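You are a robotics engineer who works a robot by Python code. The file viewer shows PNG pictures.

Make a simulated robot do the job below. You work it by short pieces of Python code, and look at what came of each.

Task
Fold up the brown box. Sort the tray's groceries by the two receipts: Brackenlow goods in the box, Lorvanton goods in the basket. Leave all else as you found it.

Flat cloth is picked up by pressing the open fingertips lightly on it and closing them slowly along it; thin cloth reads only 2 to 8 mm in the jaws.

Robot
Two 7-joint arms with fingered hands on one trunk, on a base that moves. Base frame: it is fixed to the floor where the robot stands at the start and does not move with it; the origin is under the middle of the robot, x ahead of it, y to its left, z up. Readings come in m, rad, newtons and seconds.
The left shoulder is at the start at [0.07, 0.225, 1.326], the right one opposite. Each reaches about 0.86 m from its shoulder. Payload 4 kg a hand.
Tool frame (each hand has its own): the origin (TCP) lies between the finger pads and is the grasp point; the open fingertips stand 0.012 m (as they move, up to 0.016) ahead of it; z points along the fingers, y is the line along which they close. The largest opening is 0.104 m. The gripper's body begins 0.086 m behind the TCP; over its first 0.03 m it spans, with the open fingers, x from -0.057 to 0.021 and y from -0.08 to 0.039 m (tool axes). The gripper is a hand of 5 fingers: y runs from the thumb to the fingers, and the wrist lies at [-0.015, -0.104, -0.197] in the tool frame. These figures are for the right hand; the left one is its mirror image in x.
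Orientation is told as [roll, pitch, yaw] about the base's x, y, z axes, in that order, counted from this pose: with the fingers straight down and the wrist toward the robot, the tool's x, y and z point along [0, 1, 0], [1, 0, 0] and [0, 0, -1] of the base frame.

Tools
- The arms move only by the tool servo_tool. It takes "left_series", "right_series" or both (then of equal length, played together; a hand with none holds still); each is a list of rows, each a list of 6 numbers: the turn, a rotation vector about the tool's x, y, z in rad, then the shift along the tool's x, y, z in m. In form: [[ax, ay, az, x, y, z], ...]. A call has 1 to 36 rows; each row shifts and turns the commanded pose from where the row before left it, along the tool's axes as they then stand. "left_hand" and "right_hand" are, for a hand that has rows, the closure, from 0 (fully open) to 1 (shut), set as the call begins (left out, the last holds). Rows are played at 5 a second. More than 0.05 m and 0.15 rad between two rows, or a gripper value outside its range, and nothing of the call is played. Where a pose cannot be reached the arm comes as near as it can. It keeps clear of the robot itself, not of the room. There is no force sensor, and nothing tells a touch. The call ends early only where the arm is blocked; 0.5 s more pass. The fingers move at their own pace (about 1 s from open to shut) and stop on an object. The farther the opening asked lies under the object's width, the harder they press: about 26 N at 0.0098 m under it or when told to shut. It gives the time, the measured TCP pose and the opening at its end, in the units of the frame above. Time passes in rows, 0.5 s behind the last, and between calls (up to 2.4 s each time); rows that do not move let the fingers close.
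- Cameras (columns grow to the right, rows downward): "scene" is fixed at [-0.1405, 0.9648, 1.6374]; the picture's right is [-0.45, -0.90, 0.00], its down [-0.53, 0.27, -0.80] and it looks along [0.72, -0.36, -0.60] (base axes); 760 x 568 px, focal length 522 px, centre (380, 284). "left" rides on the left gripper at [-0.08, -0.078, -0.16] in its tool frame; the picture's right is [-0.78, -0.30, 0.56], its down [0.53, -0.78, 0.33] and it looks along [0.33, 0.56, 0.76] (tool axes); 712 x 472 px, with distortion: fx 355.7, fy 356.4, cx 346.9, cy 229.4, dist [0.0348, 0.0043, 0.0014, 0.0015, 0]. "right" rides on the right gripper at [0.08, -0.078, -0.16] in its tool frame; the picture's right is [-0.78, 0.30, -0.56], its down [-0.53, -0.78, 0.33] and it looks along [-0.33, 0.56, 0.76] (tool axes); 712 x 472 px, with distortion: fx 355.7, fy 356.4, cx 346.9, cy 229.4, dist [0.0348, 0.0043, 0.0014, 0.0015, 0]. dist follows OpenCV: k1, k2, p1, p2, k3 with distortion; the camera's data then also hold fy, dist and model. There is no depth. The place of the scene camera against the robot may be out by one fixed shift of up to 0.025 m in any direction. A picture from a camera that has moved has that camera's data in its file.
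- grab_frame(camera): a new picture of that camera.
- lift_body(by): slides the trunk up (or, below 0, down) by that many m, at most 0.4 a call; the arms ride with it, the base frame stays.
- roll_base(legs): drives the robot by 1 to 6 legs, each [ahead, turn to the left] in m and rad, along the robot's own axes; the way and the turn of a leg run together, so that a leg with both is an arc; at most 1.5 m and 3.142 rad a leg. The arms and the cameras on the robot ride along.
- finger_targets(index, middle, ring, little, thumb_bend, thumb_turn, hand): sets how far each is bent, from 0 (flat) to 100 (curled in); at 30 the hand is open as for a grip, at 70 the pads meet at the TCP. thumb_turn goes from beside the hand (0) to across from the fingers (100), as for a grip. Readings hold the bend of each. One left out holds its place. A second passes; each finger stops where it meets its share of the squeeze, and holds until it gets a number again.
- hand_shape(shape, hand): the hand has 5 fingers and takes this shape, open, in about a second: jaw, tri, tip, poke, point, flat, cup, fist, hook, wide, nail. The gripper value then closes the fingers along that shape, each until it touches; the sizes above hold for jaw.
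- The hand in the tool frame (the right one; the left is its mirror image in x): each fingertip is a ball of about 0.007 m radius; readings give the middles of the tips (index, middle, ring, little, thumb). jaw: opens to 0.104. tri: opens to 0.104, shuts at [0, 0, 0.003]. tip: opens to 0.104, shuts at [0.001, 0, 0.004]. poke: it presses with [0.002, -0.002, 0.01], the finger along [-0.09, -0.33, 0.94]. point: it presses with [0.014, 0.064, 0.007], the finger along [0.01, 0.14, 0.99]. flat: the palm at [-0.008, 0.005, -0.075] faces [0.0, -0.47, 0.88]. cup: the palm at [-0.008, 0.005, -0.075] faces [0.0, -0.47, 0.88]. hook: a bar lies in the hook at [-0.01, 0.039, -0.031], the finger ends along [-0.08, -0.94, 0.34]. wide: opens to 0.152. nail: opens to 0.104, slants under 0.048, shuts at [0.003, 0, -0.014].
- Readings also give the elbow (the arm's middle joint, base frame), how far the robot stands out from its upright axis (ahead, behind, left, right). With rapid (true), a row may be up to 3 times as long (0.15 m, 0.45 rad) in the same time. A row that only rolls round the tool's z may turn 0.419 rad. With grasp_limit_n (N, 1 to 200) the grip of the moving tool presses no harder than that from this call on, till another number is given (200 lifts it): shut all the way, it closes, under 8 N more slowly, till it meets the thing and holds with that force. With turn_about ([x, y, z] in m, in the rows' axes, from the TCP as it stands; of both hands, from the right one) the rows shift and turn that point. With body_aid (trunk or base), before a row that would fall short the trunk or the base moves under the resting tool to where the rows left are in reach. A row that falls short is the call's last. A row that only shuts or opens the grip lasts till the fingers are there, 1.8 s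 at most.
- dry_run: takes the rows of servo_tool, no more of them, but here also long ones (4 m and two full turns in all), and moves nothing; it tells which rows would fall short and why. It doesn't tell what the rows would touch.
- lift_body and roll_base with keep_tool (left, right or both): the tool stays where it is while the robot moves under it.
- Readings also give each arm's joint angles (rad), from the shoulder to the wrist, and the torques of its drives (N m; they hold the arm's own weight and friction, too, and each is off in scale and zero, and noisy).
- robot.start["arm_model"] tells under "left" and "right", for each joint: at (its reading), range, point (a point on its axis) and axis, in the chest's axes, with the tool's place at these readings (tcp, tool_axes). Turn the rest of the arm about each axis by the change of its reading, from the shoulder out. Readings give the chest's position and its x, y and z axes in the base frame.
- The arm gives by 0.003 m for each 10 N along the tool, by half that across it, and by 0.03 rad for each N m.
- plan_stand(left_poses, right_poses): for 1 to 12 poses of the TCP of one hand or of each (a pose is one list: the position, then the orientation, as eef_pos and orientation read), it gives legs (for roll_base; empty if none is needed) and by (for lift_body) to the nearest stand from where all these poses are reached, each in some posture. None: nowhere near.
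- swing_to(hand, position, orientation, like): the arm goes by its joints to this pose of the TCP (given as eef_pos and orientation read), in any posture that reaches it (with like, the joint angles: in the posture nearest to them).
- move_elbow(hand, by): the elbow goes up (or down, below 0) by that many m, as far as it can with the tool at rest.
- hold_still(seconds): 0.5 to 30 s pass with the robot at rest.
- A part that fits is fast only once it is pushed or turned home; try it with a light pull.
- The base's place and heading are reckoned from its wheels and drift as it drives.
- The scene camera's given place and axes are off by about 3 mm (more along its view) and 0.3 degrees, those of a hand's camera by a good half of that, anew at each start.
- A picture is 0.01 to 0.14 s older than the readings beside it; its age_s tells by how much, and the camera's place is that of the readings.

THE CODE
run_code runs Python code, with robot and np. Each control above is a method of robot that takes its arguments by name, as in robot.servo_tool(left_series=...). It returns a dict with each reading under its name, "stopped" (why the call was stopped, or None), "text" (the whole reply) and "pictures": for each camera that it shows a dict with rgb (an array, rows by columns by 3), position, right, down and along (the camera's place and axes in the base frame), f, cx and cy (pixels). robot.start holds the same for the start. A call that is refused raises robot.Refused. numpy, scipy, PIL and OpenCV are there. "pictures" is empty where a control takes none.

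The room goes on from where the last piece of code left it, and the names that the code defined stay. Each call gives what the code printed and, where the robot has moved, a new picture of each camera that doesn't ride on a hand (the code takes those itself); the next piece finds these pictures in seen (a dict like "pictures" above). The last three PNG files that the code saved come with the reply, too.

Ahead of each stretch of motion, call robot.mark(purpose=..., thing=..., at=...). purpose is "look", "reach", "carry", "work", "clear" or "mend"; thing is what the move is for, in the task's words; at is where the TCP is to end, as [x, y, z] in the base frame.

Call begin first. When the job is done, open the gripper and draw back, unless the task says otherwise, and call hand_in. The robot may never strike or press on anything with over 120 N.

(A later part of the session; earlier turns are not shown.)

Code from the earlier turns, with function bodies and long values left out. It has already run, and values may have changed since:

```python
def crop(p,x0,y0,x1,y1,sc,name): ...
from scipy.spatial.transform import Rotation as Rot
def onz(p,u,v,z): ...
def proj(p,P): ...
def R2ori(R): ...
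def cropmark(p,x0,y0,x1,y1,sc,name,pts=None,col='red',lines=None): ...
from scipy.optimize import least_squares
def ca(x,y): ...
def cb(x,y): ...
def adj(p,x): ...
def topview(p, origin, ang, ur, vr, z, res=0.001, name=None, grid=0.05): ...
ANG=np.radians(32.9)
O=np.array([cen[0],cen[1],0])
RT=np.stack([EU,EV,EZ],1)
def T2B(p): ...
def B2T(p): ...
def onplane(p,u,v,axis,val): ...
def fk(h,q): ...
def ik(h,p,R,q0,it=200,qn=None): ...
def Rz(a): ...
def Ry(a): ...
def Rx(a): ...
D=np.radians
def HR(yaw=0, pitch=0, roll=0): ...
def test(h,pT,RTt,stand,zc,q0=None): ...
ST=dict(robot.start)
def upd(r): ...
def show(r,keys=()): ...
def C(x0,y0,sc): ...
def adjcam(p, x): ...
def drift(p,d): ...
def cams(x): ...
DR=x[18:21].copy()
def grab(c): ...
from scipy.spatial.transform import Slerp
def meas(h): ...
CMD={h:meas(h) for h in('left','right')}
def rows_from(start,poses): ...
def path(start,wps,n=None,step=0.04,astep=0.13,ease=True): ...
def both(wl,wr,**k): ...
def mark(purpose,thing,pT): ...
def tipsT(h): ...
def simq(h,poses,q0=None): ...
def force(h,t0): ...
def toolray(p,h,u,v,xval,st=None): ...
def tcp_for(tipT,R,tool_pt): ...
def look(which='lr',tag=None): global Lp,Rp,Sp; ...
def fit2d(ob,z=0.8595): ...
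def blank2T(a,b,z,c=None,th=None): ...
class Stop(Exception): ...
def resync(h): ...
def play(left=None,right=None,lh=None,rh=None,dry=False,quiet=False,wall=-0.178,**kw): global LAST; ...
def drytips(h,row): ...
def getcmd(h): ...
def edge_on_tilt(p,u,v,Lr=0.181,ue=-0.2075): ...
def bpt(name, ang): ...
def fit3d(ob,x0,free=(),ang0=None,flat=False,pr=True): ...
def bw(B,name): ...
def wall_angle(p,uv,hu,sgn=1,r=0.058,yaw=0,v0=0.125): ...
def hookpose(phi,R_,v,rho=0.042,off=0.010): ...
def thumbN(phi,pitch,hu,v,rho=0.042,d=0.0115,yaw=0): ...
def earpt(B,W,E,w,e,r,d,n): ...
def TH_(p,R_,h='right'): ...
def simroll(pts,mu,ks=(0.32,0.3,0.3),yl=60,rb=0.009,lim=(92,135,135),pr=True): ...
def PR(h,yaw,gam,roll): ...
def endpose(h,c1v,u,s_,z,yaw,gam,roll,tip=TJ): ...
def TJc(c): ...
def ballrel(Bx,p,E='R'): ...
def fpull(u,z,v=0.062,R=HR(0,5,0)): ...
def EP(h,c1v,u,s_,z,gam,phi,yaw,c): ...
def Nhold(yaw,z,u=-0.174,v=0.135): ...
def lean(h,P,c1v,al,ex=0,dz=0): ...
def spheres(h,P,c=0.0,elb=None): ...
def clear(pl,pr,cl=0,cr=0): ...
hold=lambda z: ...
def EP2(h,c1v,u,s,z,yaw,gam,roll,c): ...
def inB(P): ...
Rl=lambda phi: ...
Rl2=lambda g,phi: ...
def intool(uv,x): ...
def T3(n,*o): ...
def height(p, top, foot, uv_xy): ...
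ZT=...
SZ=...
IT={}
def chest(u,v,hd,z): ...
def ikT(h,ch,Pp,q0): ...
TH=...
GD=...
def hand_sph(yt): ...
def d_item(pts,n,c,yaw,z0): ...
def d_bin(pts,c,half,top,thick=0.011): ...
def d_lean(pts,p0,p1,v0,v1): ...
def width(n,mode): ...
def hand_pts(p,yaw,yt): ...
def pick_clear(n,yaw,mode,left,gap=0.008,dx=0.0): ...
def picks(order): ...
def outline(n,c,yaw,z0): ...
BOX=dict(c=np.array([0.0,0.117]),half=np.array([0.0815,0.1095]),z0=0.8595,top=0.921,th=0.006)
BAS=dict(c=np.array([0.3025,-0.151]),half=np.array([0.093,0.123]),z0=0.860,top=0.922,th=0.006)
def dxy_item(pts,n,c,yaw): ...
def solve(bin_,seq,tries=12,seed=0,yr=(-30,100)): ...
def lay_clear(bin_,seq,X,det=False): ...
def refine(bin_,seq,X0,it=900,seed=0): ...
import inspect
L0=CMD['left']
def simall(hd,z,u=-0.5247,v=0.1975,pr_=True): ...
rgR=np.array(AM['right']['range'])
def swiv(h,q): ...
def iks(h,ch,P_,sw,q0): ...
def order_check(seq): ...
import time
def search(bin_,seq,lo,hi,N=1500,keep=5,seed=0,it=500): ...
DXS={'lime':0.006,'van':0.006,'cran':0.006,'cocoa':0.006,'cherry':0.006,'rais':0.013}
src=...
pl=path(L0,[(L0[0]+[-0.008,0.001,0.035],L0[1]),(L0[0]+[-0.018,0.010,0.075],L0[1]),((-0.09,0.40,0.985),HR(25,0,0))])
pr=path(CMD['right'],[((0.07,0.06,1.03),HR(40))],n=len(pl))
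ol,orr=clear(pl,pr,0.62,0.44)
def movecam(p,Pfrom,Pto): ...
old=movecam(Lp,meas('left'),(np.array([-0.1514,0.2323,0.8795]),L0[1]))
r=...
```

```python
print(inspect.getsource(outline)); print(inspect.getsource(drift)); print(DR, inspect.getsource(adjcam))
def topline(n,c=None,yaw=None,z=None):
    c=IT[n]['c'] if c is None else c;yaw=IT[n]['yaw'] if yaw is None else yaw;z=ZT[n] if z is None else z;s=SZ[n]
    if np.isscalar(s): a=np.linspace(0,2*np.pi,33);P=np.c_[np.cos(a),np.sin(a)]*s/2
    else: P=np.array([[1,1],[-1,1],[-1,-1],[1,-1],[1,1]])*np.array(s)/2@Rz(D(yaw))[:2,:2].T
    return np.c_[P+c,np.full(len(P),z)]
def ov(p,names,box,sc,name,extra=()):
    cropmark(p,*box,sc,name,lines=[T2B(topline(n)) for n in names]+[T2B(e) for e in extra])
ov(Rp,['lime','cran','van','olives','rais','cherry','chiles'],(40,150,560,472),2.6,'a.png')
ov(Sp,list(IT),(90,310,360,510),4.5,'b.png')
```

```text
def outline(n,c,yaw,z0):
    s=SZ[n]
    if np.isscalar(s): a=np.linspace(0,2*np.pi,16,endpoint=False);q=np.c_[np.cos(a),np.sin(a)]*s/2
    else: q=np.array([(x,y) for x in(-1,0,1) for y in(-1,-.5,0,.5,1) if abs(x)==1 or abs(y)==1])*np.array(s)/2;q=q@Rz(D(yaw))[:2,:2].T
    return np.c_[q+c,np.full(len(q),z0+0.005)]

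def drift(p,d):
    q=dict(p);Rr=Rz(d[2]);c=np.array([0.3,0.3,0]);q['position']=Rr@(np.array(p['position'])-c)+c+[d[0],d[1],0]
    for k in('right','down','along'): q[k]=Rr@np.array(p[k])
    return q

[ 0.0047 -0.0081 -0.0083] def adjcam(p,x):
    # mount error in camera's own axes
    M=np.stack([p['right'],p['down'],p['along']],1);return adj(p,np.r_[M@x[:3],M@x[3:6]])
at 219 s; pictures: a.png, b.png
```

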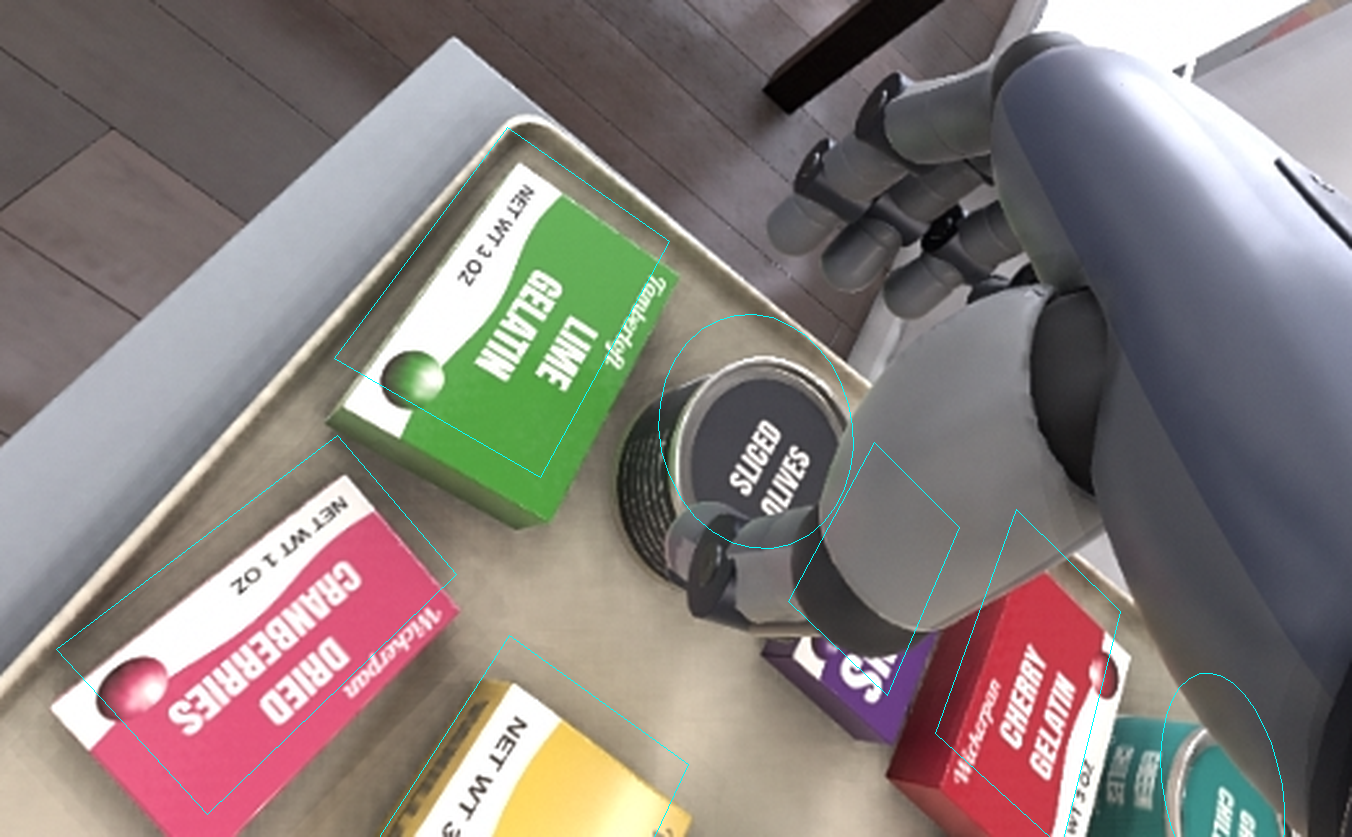

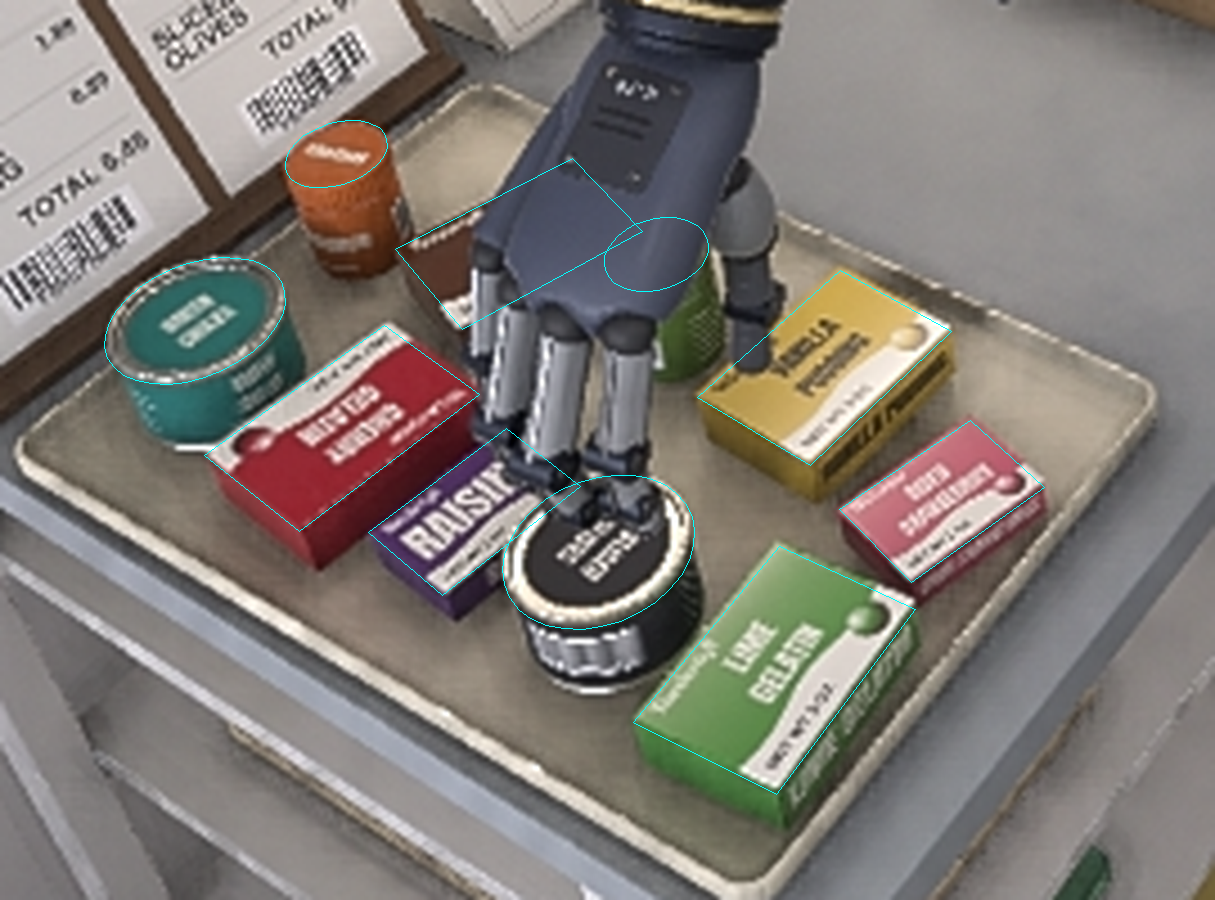

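```python
c=C(40,150,2.6)
ob=[('lime',1,(521,164)),('lime',0,(678,276)),('lime',3,(548,520)),('lime',2,(337,407)),('cran',1,(345,476)),('cran',0,(459,609)),('cran',2,(52,708)),('van',1,(513,684)),('van',0,(688,817)),('cherry',1,(1044,572)),('cherry',0,(1130,657)),('cherry',2,(947,790))]
Mo=np.array([topline(n)[k] for n,k,_ in ob]);Me=np.array([B2T(onz(Rp,*c(*uv),ZT[n])) for n,k,uv in ob])
for o,a,b in zip(ob,Mo,Me): print(o[:2],a[:2].round(4),((b-a)[:2]*1000).round(1))
BC=np.array([-0.5261,0.1983,0])
def tf(x,P): return (np.atleast_2d(P)-BC)@Rz(x[2]).T+BC+[x[0],x[1],x[3] if len(x)>3 else 0]
def f(x): return np.r_[np.concatenate([proj(Rp,T2B(tf(x,m)))[0]-c(*o[2]) for m,o in zip(Mo,ob)])]
s_=least_squares(f,[0,0,0,0],x_scale=[.001,.001,.002,.001]);print(s_.x[:2],np.degrees(s_.x[2]),s_.x[3],np.abs(s_.fun).round(1))
# scene check marks on the robot
pts=[T2B(t) for t in tipsT('right')]+[Rp['position'],Lp['position']]+[T2B(meas(h)[0]+meas(h)[1]@[(-0.015 if h=='right' else .015),-0.104,-0.197]) for h in('right','left')]+[ST['right_elbow']]
cropmark(Sp,170,190,400,450,4,'a.png',pts=pts)
cropmark(Sp,400,360,600,568,4,'b.png',pts=pts)
```

```text
('lime', 1) [-0.1618  0.6821] [10.  -7.2]
('lime', 0) [-0.0999  0.6858] [ 8.6 -8. ]
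('lime', 3) [-0.0949  0.602 ] [ 8.  -8.1]
('lime', 2) [-0.1567  0.5982] [ 8.1 -9.2]
('cran', 1) [-0.1437  0.5852] [ 7.5 -6.9]
('cran', 0) [-0.0984  0.5726] [ 5.6 -6.3]
('cran', 2) [-0.1609  0.5236] [ 7.  -8.3]
('van', 1) [-0.0801  0.566 ] [ 7.3 -8.6]
('van', 0) [-0.0182  0.5623] [  5.8 -10. ]
('cherry', 1) [0.0677 0.6887] [ 19.9 -13.6]
('cherry', 0) [0.1294 0.6822] [  8.8 -13. ]
('cherry', 2) [0.0589 0.6051] [ 10.1 -11.9]
[-0.0016  0.0013] -1.3440675359009062 0.0016207725218296781 [0.1 0.8 1.5 1.  0.1 0.7 1.7 3.  0.7 0.8 0.3 4.9 0.4 2.6 0.3 1.  1.8 2.2 5.7 6.5 1.7 1.8 0.9 0.1]
at 219 s; pictures: a.png, b.png
```

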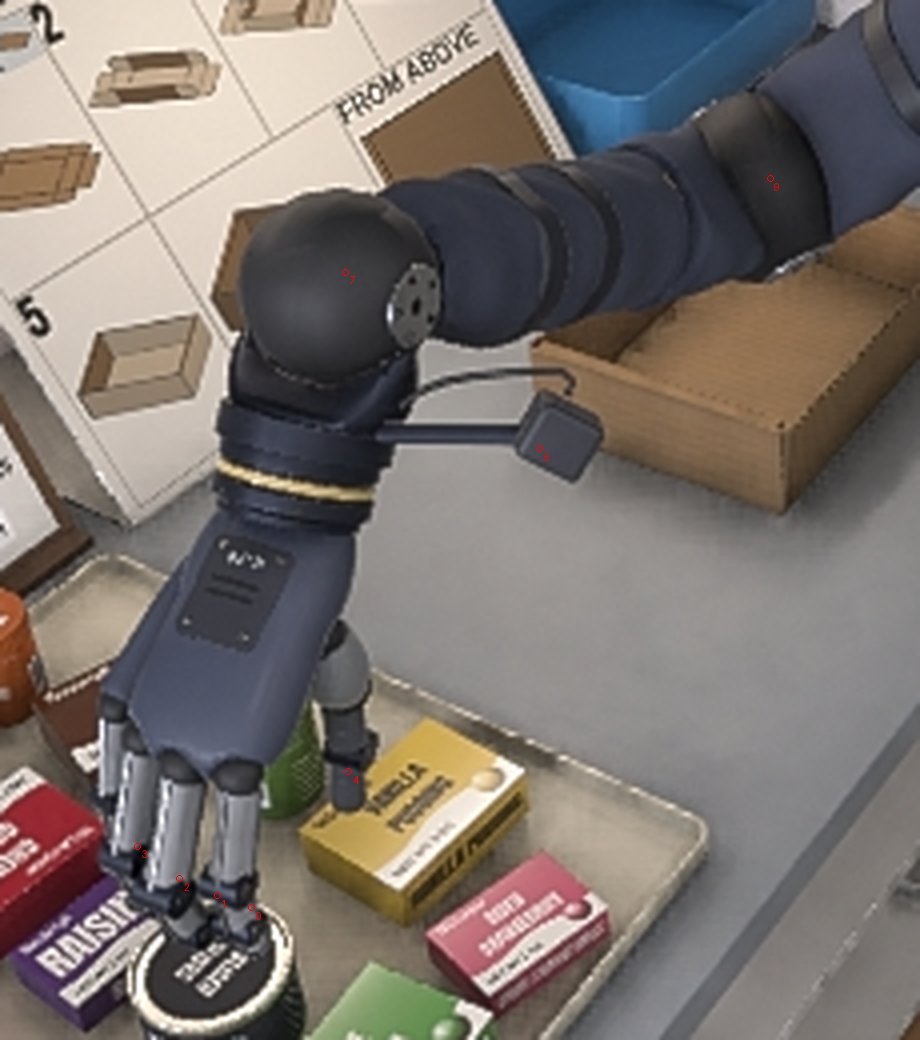

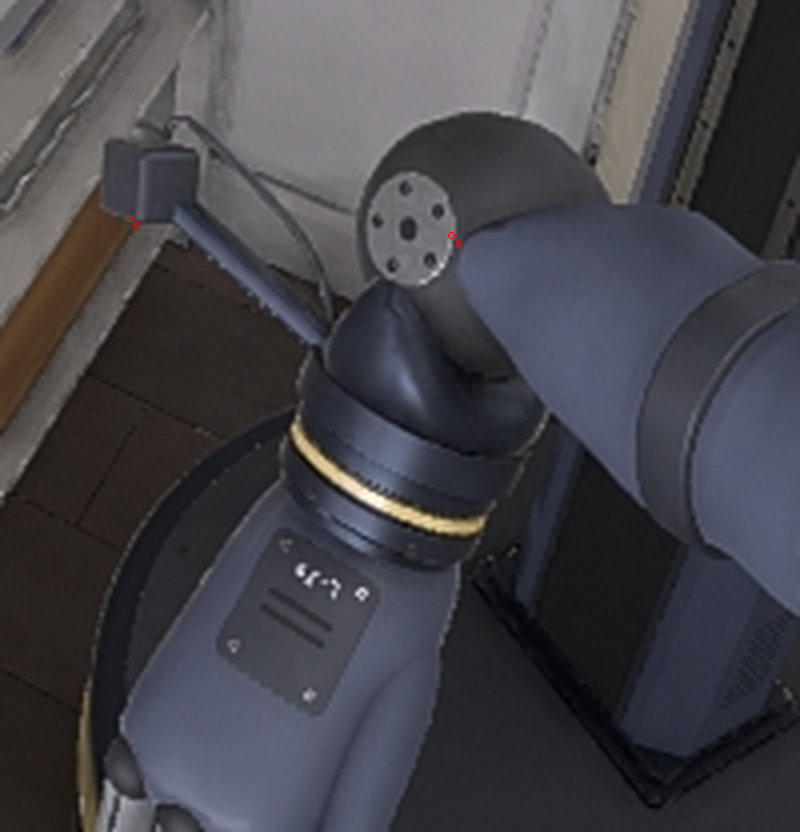

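```python
keep=[i for i in range(len(ob)) if i!=9]
def f(x): return np.r_[np.concatenate([proj(Rp,T2B(tf(x,Mo[i])))[0]-c(*ob[i][2]) for i in keep]),x[0]*300,x[1]*300]
s_=least_squares(f,[0,0,0,0],x_scale=[.001,.001,.002,.001]);print(s_.x[:2],np.degrees(s_.x[2]),s_.x[3],np.abs(s_.fun).round(1))
O_old,RT_old=O.copy(),RT.copy();x=s_.x[:3]
O=T2B(tf(x,[0,0,0])[0]);RT=RT_old@Rz(x[2]);ANG=ANG+x[2]
_grab0=grab
def grab(cn):
    p=_grab0(cn)
    if cn=='scene':
        M=RT@RT_old.T;q=dict(p);q['position']=O+M@(np.array(p['position'])-O_old)
        for k in('right','down','along'): q[k]=M@np.array(p[k])
        return q
    return p
for h in('left','right'): CMD[h]=getcmd(h);print(CMD[h][0],meas(h)[0])
look('')
def binlines(b,yaw,top=None):
    P=np.array([[1,1],[-1,1],[-1,-1],[1,-1],[1,1]])*b['half']@Rz(D(yaw))[:2,:2].T+b['c'];return [np.c_[P,np.full(5,z)] for z in(b['z0'],b['top'])]
ov(Rp,['lime','cran','van','olives','rais','cherry','chiles'],(40,150,560,472),2.6,'a.png')
ov(Sp,[],(280,150,430,330),6,'b.png',extra=binlines(BOX,2.2)+binlines(BAS,0))
cropmark(Sp,170,190,400,450,4,'c.png',pts=[T2B(t) for t in tipsT('right')])
```

```text
[ 0.0006 -0.0009] -1.0198145571660726 0.0004373297743706776 [1.  0.7 0.5 0.8 0.6 0.4 1.2 2.7 1.  1.  0.1 4.6 0.2 2.2 0.4 0.4 1.7 0.8 0.6 0.1 1.5 2.  0.2 0.3]
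[-0.467   0.6747  0.9391] [-0.4655  0.6753  0.9397]
[-0.0943  0.6273  0.9848] [-0.0941  0.6271  0.9861]
at 219 s; pictures: scene, a.png, b.png, c.png
```

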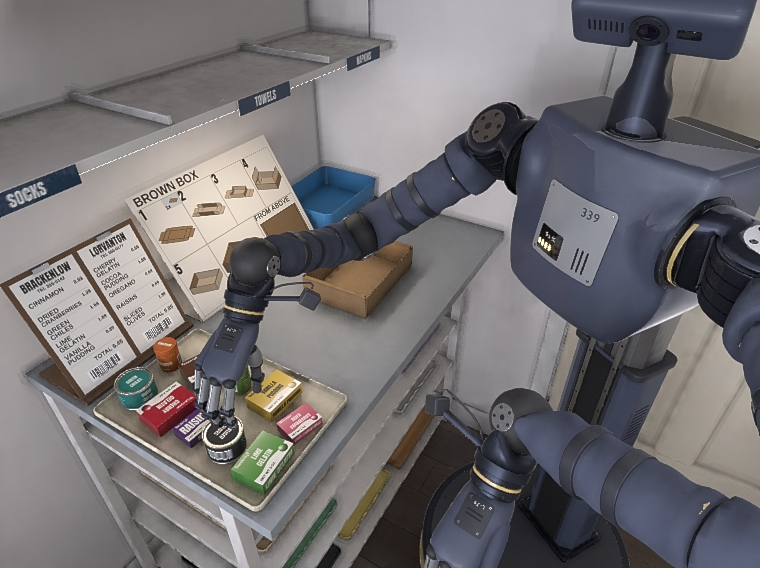

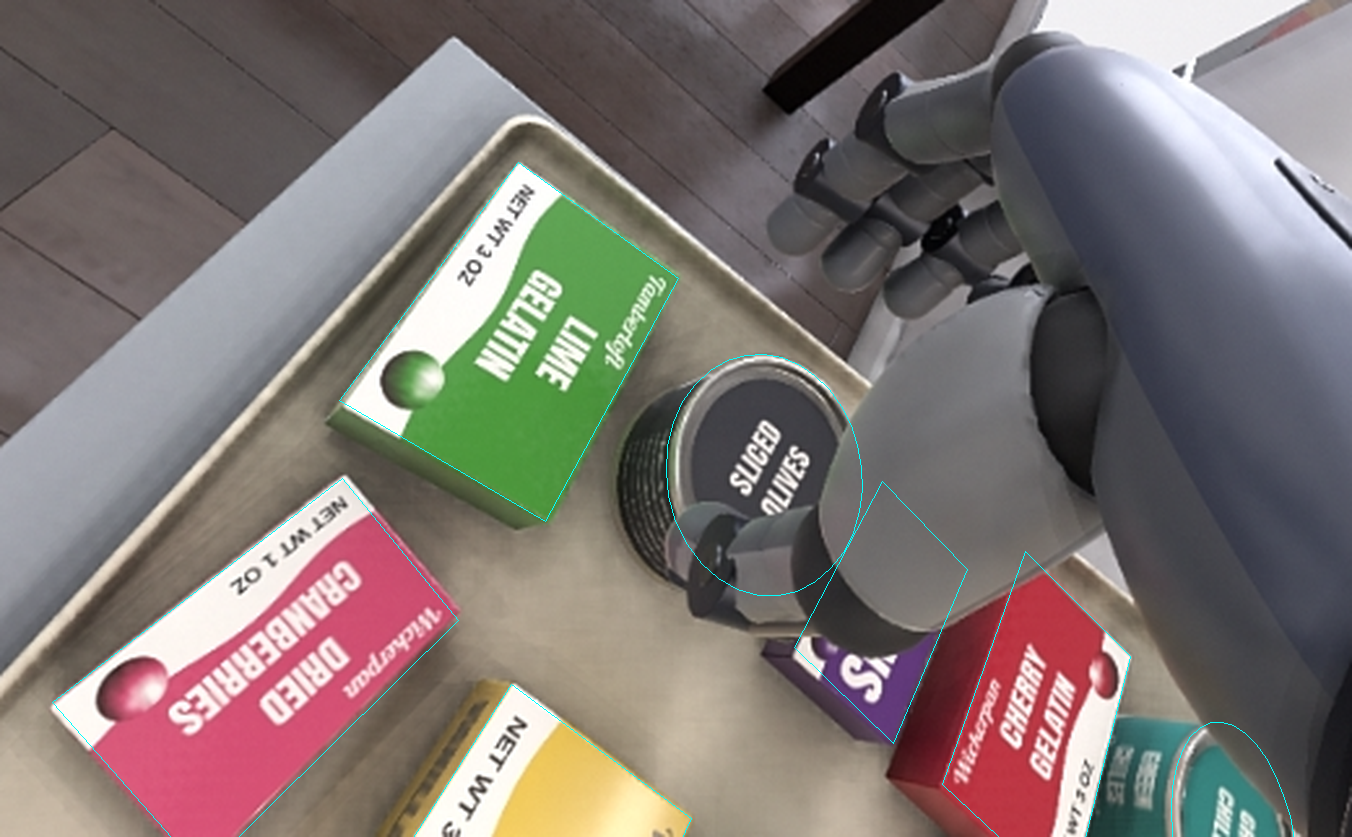

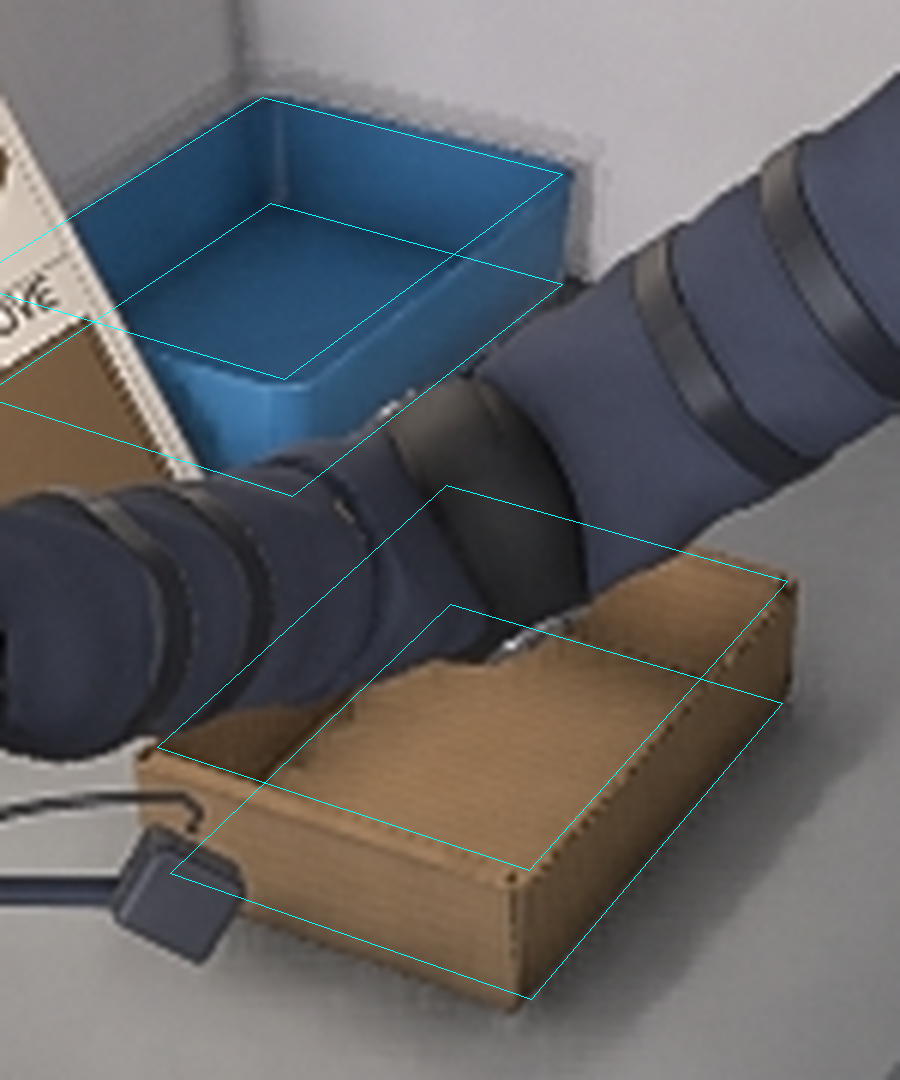

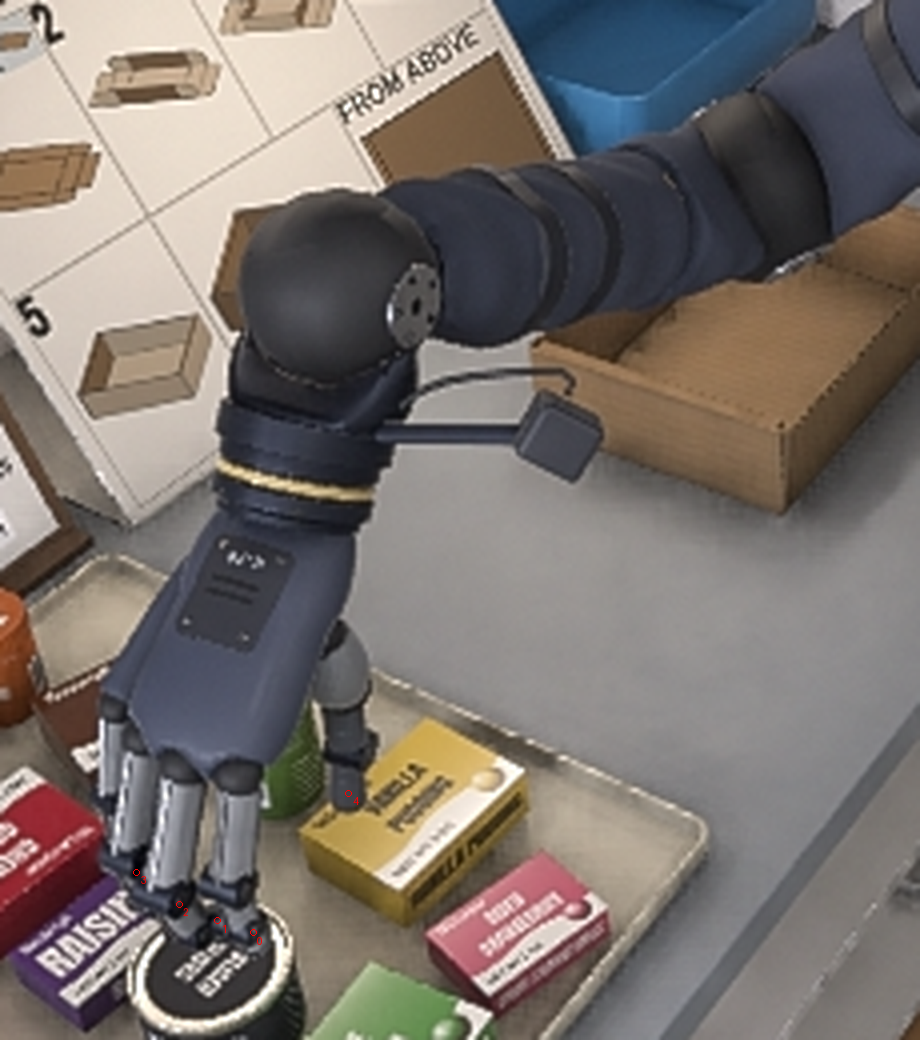

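```python
cpos=B2T(ST['chest position']);cA=RT.T@np.array(ST['chest axes']).T;SH=cpos+cA@[0.07,-0.2253,0];print(SH)
BASs=dict(BAS,th=0.2)
exec(inspect.getsource(lay_clear).replace('bin_ is BAS','bin_ is BASs')) if False else exec(src.replace('bin_ is BAS','bin_ is BASs'))
t=time.time()
seqA=[('olives',0,None,None),('oreg',0,None,None),('rais',1,0,None),('cocoa',0,0,None),('cherry',0,0,'cocoa')]
oA=search(BASs,seqA,-45,45,N=2500,keep=6,it=800);print(time.time()-t)
seqA2=[('olives',0,None,None),('oreg',0,None,None),('rais',1,0,None),('cocoa',0,0,None),('cherry',0,0,None)]
oA2=search(BASs,seqA2,-45,45,N=2500,keep=6,it=800);print(time.time()-t)
```

```text
[-0.2989  0.1331  1.2792]
[('olives', [0.02, 0.083], -16), ('oreg', [-0.043, 0.062], -45), ('rais', [-0.026, -0.073], 0), ('cocoa', [0.014, -0.0], 0), ('cherry', [0.019, 0.003], 0)]
     [(5.5, 'olives', 'item-wall'), (6.4, 'rais', 'reach'), (6.4, 'rais', 'room'), (6.5, 'rais', 'hand-wall'), (6.8, 'cherry', 'rais'), (6.8, 'cocoa', 'rais')]
[('olives', [-0.041, 0.072], -45), ('oreg', [0.03, 0.058], 18), ('rais', [0.006, 0.007], 0), ('cocoa', [-0.025, -0.065], 0), ('cherry', [-0.049, -0.015], 0)]
     [(5.8, 'olives', 'hand-wall'), (5.8, 'rais', 'oreg'), (5.9, 'oreg', 'hand-olives'), (6.7, 'cherry', 'rais'), (6.7, 'cocoa', 'rais'), (6.9, 'oreg', 'reach')]
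[('olives', [-0.042, 0.021], 42), ('oreg', [-0.038, 0.098], -13), ('rais', [-0.019, -0.051], 0), ('cocoa', [0.028, 0.058], 0), ('cherry', [-0.0, 0.054], 0)]
     [(3.1, 'olives', 'hand-wall'), (3.3, 'cocoa', 'hand-wall'), (4.2, 'cocoa', 'hand-olives'), (4.3, 'oreg', 'item-wall'), (4.6, 'cocoa', 'hand-oreg'), (4.6, 'olives', 'reach')]
31.3697669506073
[('olives', [-0.039, 0.027], -43), ('oreg', [0.038, -0.003], -31), ('rais', [-0.027, 0.09], 0), ('cocoa', [-0.031, -0.054], 0), ('cherry', [-0.031, -0.054], 0)]
     [(-0.2, 'cherry', 'cocoa'), (1.5, 'cherry', 'hand-wall'), (1.6, 'cocoa', 'hand-wall'), (3.3, 'cherry', 'hand-cocoa'), (4.4, 'rais', 'olives'), (4.7, 'rais', 'hand-wall')]
[('olives', [-0.04, 0.076], -40), ('oreg', [0.035, 0.096], -11), ('rais', [-0.032, -0.001], 0), ('cocoa', [-0.028, -0.069], 0), ('cherry', [0.031, 0.027], 0)]
     [(0.2, 'cherry', 'hand-wall'), (0.2, 'cherry', 'rais'), (0.4, 'rais', 'hand-wall'), (2.5, 'cocoa', 'rais'), (2.7, 'cocoa', 'room'), (3.0, 'cherry', 'hand-rais')]
[('olives', [0.048, -0.002], -45), ('oreg', [0.031, -0.057], -35), ('rais', [0.037, 0.066], 0), ('cocoa', [-0.039, 0.082], 0), ('cherry', [-0.038, -0.005], 0)]
     [(-6.2, 'cocoa', 'hand-rais'), (-6.2, 'rais', 'hand-wall'), (-6.1, 'cocoa', 'hand-wall'), (-5.0, 'cherry', 'hand-wall'), (-4.4, 'cherry', 'hand-olives'), (-4.3, 'cherry', 'hand-oreg')]
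59.634467124938965
at 219 s; pictures: none, as the robot has not moved
```

```python
BOX['yaw']=2.2;BAS['yaw']=0.0
WH_={n:dict(c=np.array(IT[n]['c'],float),yaw=IT[n]['yaw'],z0=0.862) for n in IT}   # where things are
def dbin(pts,b,th): 
    q=np.c_[(pts[:,:2]-b['c'])@Rz(D(b['yaw']))[:2,:2],pts[:,2]];return d_bin(q,np.zeros(2),b['half'],b['top'],th)
def dense(start,ps,k=4):
    o=[];a=start
    for b in ps:
        sl=Slerp([0,1],Rot.from_matrix([a[1],b[1]]))
        o+=[(a[0]+(b[0]-a[0])*t,sl(t).as_matrix()) for t in np.arange(1,k+1)/k];a=b
    return o
def chk(ps,opening,held=None,skip=(),start=None,q0=None,pr=True):
    start=start or CMD['right'];S=hand_sph(opening/2+0.007);res={}
    def put(k,v,i):
        if k not in res or v<res[k][0]: res[k]=(v,i//4)
    for i,(p,R) in enumerate(dense(start,ps)):
        sets=[('',p+S[:,:3]@R.T,S[:,3])]
        if held is not None: sets.append(('L:',p+HELD['pts']@R.T,np.zeros(len(HELD['pts']))))
        for t,pts,r in sets:
            for k,w in WH_.items():
                if k==held or (k in skip): continue
                put(t+k,(d_item(pts,k,w['c'],w['yaw'],w['z0'])-r).min(),i)
            put(t+'box',(dbin(pts,BOX,0.008)-r).min(),i);put(t+'basket',(dbin(pts,BAS,0.006)-r).min(),i)
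            put(t+'rim',(d_bin(pts,np.array([0.022,0.583]),np.array([0.194,0.127]),0.870,0.004)-r).min(),i)
            put(t+'board',(d_lean(pts,(0.232,0.857),(0.343,1.10),0.45,0.72)-r).min(),i);put(t+'card',(d_lean(pts,(0.228,0.857),(0.378,1.118),0.0,0.43)-r).min(),i)
            put(t+'room',(pts[:,1]-r+0.287).min(),i);put(t+'back',(0.415-pts[:,0]-r).min(),i)
            put(t+'shelf',(np.hypot(np.maximum(0.16-pts[:,0],0),np.maximum(1.28-pts[:,2],0))-r).min(),i)
    o=simq('right',ps,q0);Q=np.array([x[0] for x in o]);m=np.minimum(Q-rgR[:,0],rgR[:,1]-Q).min(0);E=np.array([x[2] for x in o])
    if pr:
        print(len(ps),'rows; near:',['%s %.0f@%d'%(k,v[0]*1000,v[1]) for k,v in sorted(res.items(),key=lambda t:t[1][0])[:6]])
        print('  ik %.4f'%max(x[1] for x in o),'margin %.2f j%d'%(m.min(),m.argmin()+1),'swivel',[int(swiv('right',q)) for q in Q[np.linspace(0,len(Q)-1,6).astype(int)]],'elbow vmin %.3f zmin %.3f'%(E[:,1].min(),E[:,2].min()),'max dq %.2f'%np.abs(np.diff(np.vstack([ST['right_joint angles'] if q0 is None else q0,Q]),axis=0)).max())
    return min(v[0] for v in res.values()),o
def gpose(n,yaw,dz=0): 
    w=WH_[n];return (np.r_[w['c'],w['z0']+TH[n]-GD[n]+dz]+HR(yaw)[:,0]*DXS.get(n,0),HR(yaw))
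cl_=lambda op: float(np.clip(1-op/0.1035,0,1))
WH_['olives']['c']=WH_['olives']['c']+[0.0008,0]
DXS.update(olives=0.002,chiles=0.002,oreg=0.002,cinn=0.002)
g=gpose('olives',88)
ps=path(CMD['right'],[(g[0]+[-0.012,-0.005,0.065],HR(90)),(g[0]+[0,0,0.03],g[1]),g],step=0.025)
chk(ps,0.088);print([p[0].round(3) for p in ps])
```

```text
6 rows; near: ['olives 9@4', 'rim 15@5', 'van 22@5', 'rais 26@5', 'lime 36@5', 'cran 45@5']
  ik 0.0001 margin 0.69 j6 swivel [42, 42, 42, 42, 42, 42] elbow vmin 0.236 zmin 1.051 max dq 0.06
[array([-0.083,  0.632,  0.979]), array([-0.067,  0.639,  0.966]), array([-0.056,  0.643,  0.949]), array([-0.05 ,  0.645,  0.927]), array([-0.05 ,  0.645,  0.905]), array([-0.05 ,  0.645,  0.895])]
at 219 s; pictures: none, as the robot has not moved
```

```python
mark('reach','sliced olives',g[0])
r=play(right=ps,rh=cl_(0.088),grasp_limit_n=12)
look('r')
```

```text
t 220.9 stopped None
left T [-0.4655  0.6756  0.9392] rpyT [ 0.1  0.1 82.7] open 0.0388 jaw elbow [-0.763  0.691  1.234]
   q [1.405, 0.874, -1.941, 2.274, 0.553, -1.536, 2.026] tau [12.17, 1.3, 7.46, 2.56, -0.63, -0.48, 0.05]
right T [-0.0498  0.6465  0.8964] rpyT [-0.1  0.2 88.4] open 0.0867 jaw elbow [-0.083  0.235  1.054]
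   q [0.674, 0.433, -0.618, 1.382, 0.742, -1.11, -0.08] tau [15.21, 2.33, 4.84, 6.24, -0.07, 0.88, 0.04]
base [-0.5267  0.1991] 57.73 chest z 1.2792
  err left [1.6 0.9 0.1] [-0.2  0.  -0.1]
  err right [0.3 1.1 1.4] [-0.2 -0.1  0.4]
at 221 s; pictures: scene, r.png
```

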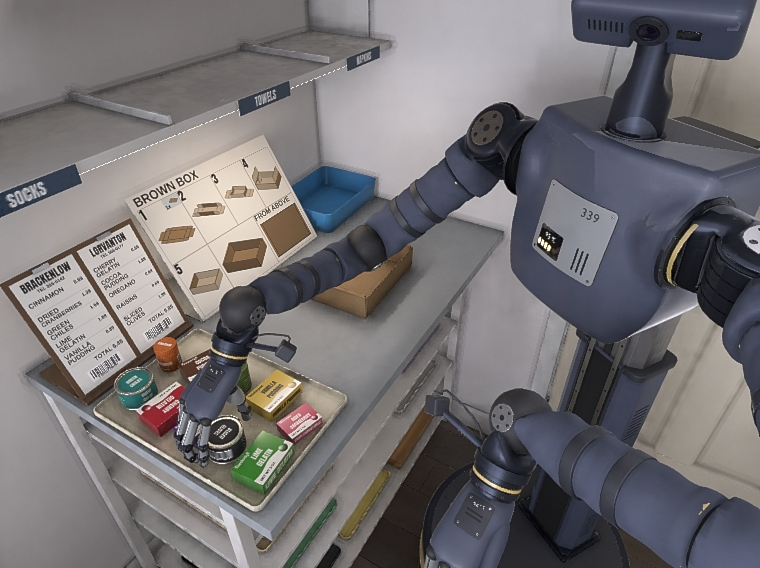

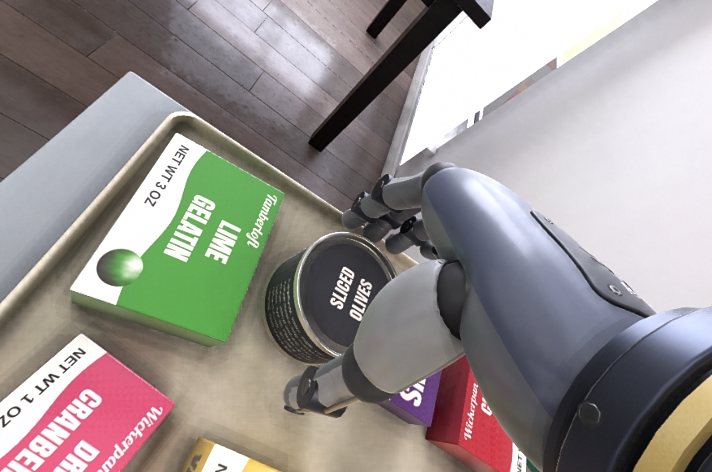

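```python
def grip(n,mode=0,under=0.014):
    r=play(right=[CMD['right']],rh=cl_(width(n,mode)-under),quiet=True,grasp_limit_n=14)
    print('t',r['t'],'opening',r['right_opening'],'tips',np.array(r['right_fingertips']).round(4).tolist(),meas('right')[0]);return r
r=grip('olives')
look('r')
```

```text
t 222.2 opening 0.0579 tips [[0.006, 0.0365, 0.0043], [-0.0106, 0.0365, 0.0043], [-0.0273, 0.0313, 0.0005], [-0.0418, 0.033, -0.012], [-0.0002, -0.0361, 0.0032]] [-0.05    0.6465  0.896 ]
at 222 s; pictures: scene, r.png
```

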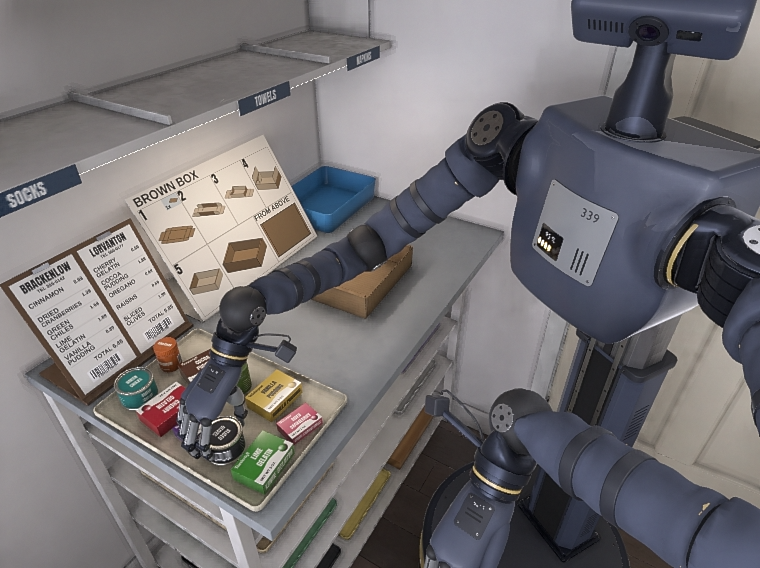

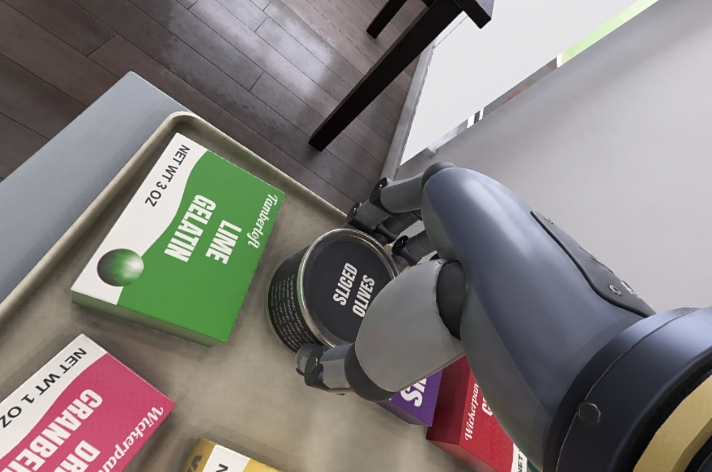

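```python
cropmark(Rp,250,170,470,400,5,'a.png',pts=[T2B(t) for t in tipsT('right')],lines=[T2B(topline('olives',WH_['olives']['c'])),T2B(topline('olives',WH_['olives']['c'],z=0.862))])
cropmark(Sp,170,390,270,480,9,'b.png',pts=[T2B(t) for t in tipsT('right')],lines=[T2B(topline('olives',WH_['olives']['c']))])
print({k:v for k,v in ST.items() if k.startswith('right_') and 'joint' not in k})
```

```text
{'right_eef_pos': [0.4835, 0.9431, 0.896], 'right_orientation': [-0.002, 0.003, 2.099], 'right_opening': 0.0579, 'right_shape': 'jaw', 'right_bend': [47.0, 47.0, 52.0, 52.0, 49.0, 100.0], 'right_fingertips': [[0.006, 0.0365, 0.0043], [-0.0106, 0.0365, 0.0043], [-0.0273, 0.0313, 0.0005], [-0.0418, 0.033, -0.012], [-0.0002, -0.0361, 0.0032]], 'right_elbow': [0.6704, 0.5747, 1.0539]}
at 222 s; pictures: a.png, b.png
```

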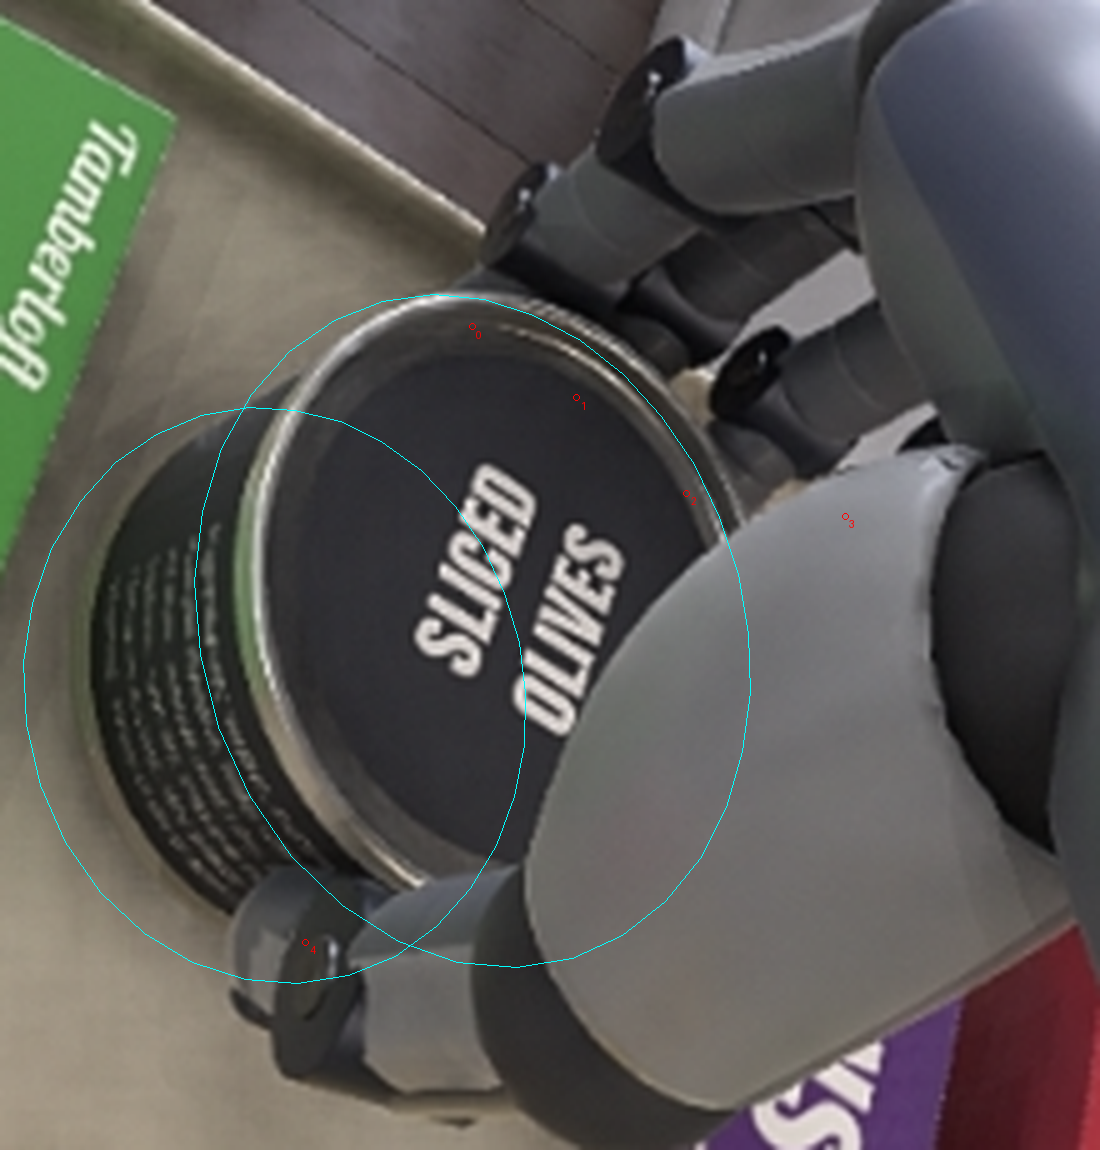

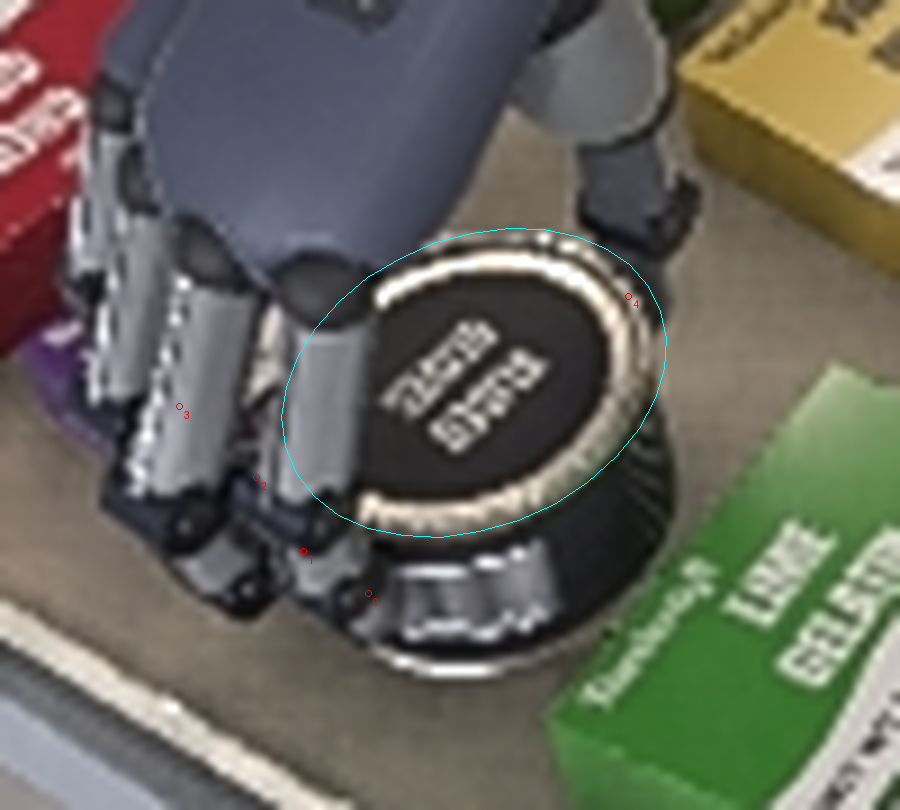

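```python
SZ['olives']=SZ['chiles']=0.065;DXS.update(olives=0.0035,chiles=0.003)
def polish(bin_,seq,X,lo,hi,it=1500,seed=1):
    rng=np.random.default_rng(seed);X=np.array(X,float)
    def f(X):
        X[:,2]=np.clip(X[:,2],lo,hi);return -np.log(np.exp(-lay_clear(bin_,seq,X)/0.0012).sum())*0.0012
    b=f(X)
    for i in range(it):
        sg=0.007*(1-i/it)**2+0.0005;Y=X.copy();k=rng.integers(len(X),size=rng.integers(1,3));Y[k]+=rng.normal(size=(len(k),3))*[sg,sg,sg*1500];v=f(Y)
        if v>b: X,b=Y,v
    print([(s[0],np.round(x[:2],3).tolist(),round(x[2]) if s[2] is None else s[2]) for s,x in zip(seq,X)]);print('    ',[(round(float(v)*1000,1),a,b_) for v,a,b_ in lay_clear(bin_,seq,X,True)[:7]]);return X
XA1=polish(BASs,seqA,oA[0][1],-45,45);XA2=polish(BASs,seqA,oA[1][1],-45,45)
XA3=polish(BASs,seqA,[[-0.033,0.081,-29],[0.036,0.09,-30],[-0.018,0.018,0],[-0.026,-0.054,0],[0,0,0]],-45,45)
XA4=polish(BASs,seqA2,oA2[1][1],-45,45,it=2500)
```

```text
[('olives', [0.019, 0.084], -16), ('oreg', [-0.045, 0.063], -45), ('rais', [-0.025, -0.071], 0), ('cocoa', [0.013, 0.002], 0), ('cherry', [0.02, 0.006], 0)]
     [(6.6, 'rais', 'reach'), (6.7, 'olives', 'item-wall'), (7.1, 'rais', 'hand-wall'), (7.5, 'cherry', 'rais'), (7.5, 'cocoa', 'rais'), (7.6, 'rais', 'room'), (7.7, 'cherry', 'olives')]
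[('olives', [-0.043, 0.07], -43), ('oreg', [0.033, 0.077], -18), ('rais', [0.022, 0.01], 0), ('cocoa', [-0.024, -0.063], 0), ('cherry', [-0.07, -0.01], 0)]
     [(6.6, 'olives', 'hand-wall'), (7.2, 'rais', 'hand-olives'), (7.8, 'cocoa', 'reach'), (8.1, 'cherry', 'rais'), (8.1, 'cocoa', 'rais'), (8.4, 'cocoa', 'hand-wall'), (8.8, 'cherry', 'room')]
[('olives', [-0.036, 0.075], -34), ('oreg', [0.035, 0.091], -17), ('rais', [-0.013, 0.011], 0), ('cocoa', [-0.024, -0.063], 0), ('cherry', [0.015, -0.017], 0)]
     [(7.7, 'olives', 'hand-wall'), (7.8, 'rais', 'olives'), (7.9, 'cocoa', 'reach'), (8.4, 'cocoa', 'hand-wall'), (8.7, 'cherry', 'rais'), (8.7, 'cocoa', 'rais'), (8.7, 'oreg', 'hand-wall')]
[('olives', [-0.039, 0.078], -34), ('oreg', [0.034, 0.097], -9), ('rais', [-0.032, 0.001], 0), ('cocoa', [-0.026, -0.068], 0), ('cherry', [0.031, 0.03], 0)]
     [(0.2, 'cherry', 'hand-wall'), (0.3, 'cherry', 'rais'), (0.3, 'rais', 'hand-wall'), (3.6, 'cocoa', 'rais'), (3.6, 'cocoa', 'room'), (4.0, 'cherry', 'hand-rais'), (4.6, 'cherry', 'oreg')]
at 222 s; pictures: none, as the robot has not moved
```

```python
XA=XA3.copy()
HELD={}
def hold(n,c=None,yaw=None):
    w=WH_[n];c=w['c'] if c is None else np.array(c);yaw=w['yaw'] if yaw is None else yaw;p,R=meas('right')
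    pts=np.vstack([outline(n,c,yaw,w['z0']-0.005),outline(n,c,yaw,w['z0']+TH[n]-0.005),[[c[0],c[1],w['z0']]]])
    hy=np.degrees(np.arctan2(R[1,1],R[0,1]))
    HELD.update(n=n,pts=(pts-p)@R,bot=(np.r_[c,w['z0']]-p)@R,dyaw=yaw-hy);print('held',n,'bottom centre in tool',HELD['bot'].round(4),'dyaw %.1f'%HELD['dyaw'])
def ppose(c,z0,yaw): R=HR(yaw);return (np.r_[c,z0]-R@HELD['bot'],R)
def inbin(b,x): return b['c']+Rz(D(b['yaw']))[:2,:2]@np.array(x[:2])
hold('olives',(-0.0465,0.6465))
P=ppose(inbin(BAS,XA[0]),0.861,XA[0][2]);s0=CMD['right']
ps=path(s0,[(s0[0]+[0,-0.002,0.035],s0[1]),(s0[0]+[0.012,-0.04,0.085],HR(82)),((0.07,0.33,0.995),HR(38)),((0.185,0.03,0.99),HR(-12)),(P[0]+[0,0,0.08],P[1])],step=0.045,astep=0.14)
chk(ps,0.06,held='olives');r=play(right=ps,dry=True)
```

```text
held olives bottom centre in tool [-0.0034  0.0002  0.034 ] dyaw -88.4
20 rows; near: ['L:rais 14@0', 'L:lime 18@0', 'L:basket 22@19', 'rais 25@0', 'L:card 27@18', 'rim 29@0']
  ik 0.0001 margin 0.32 j4 swivel [42, 46, 62, 61, 56, 54] elbow vmin -0.111 zmin 1.060 max dq 0.23
every row is in reach
right fingertips at the last pose, as now bent (base frame): [[1.171, 0.506, 0.973], [1.171, 0.489, 0.973], [1.164, 0.473, 0.976], [1.166, 0.458, 0.989], [1.098, 0.502, 0.974]]
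at 222 s; pictures: scene
```

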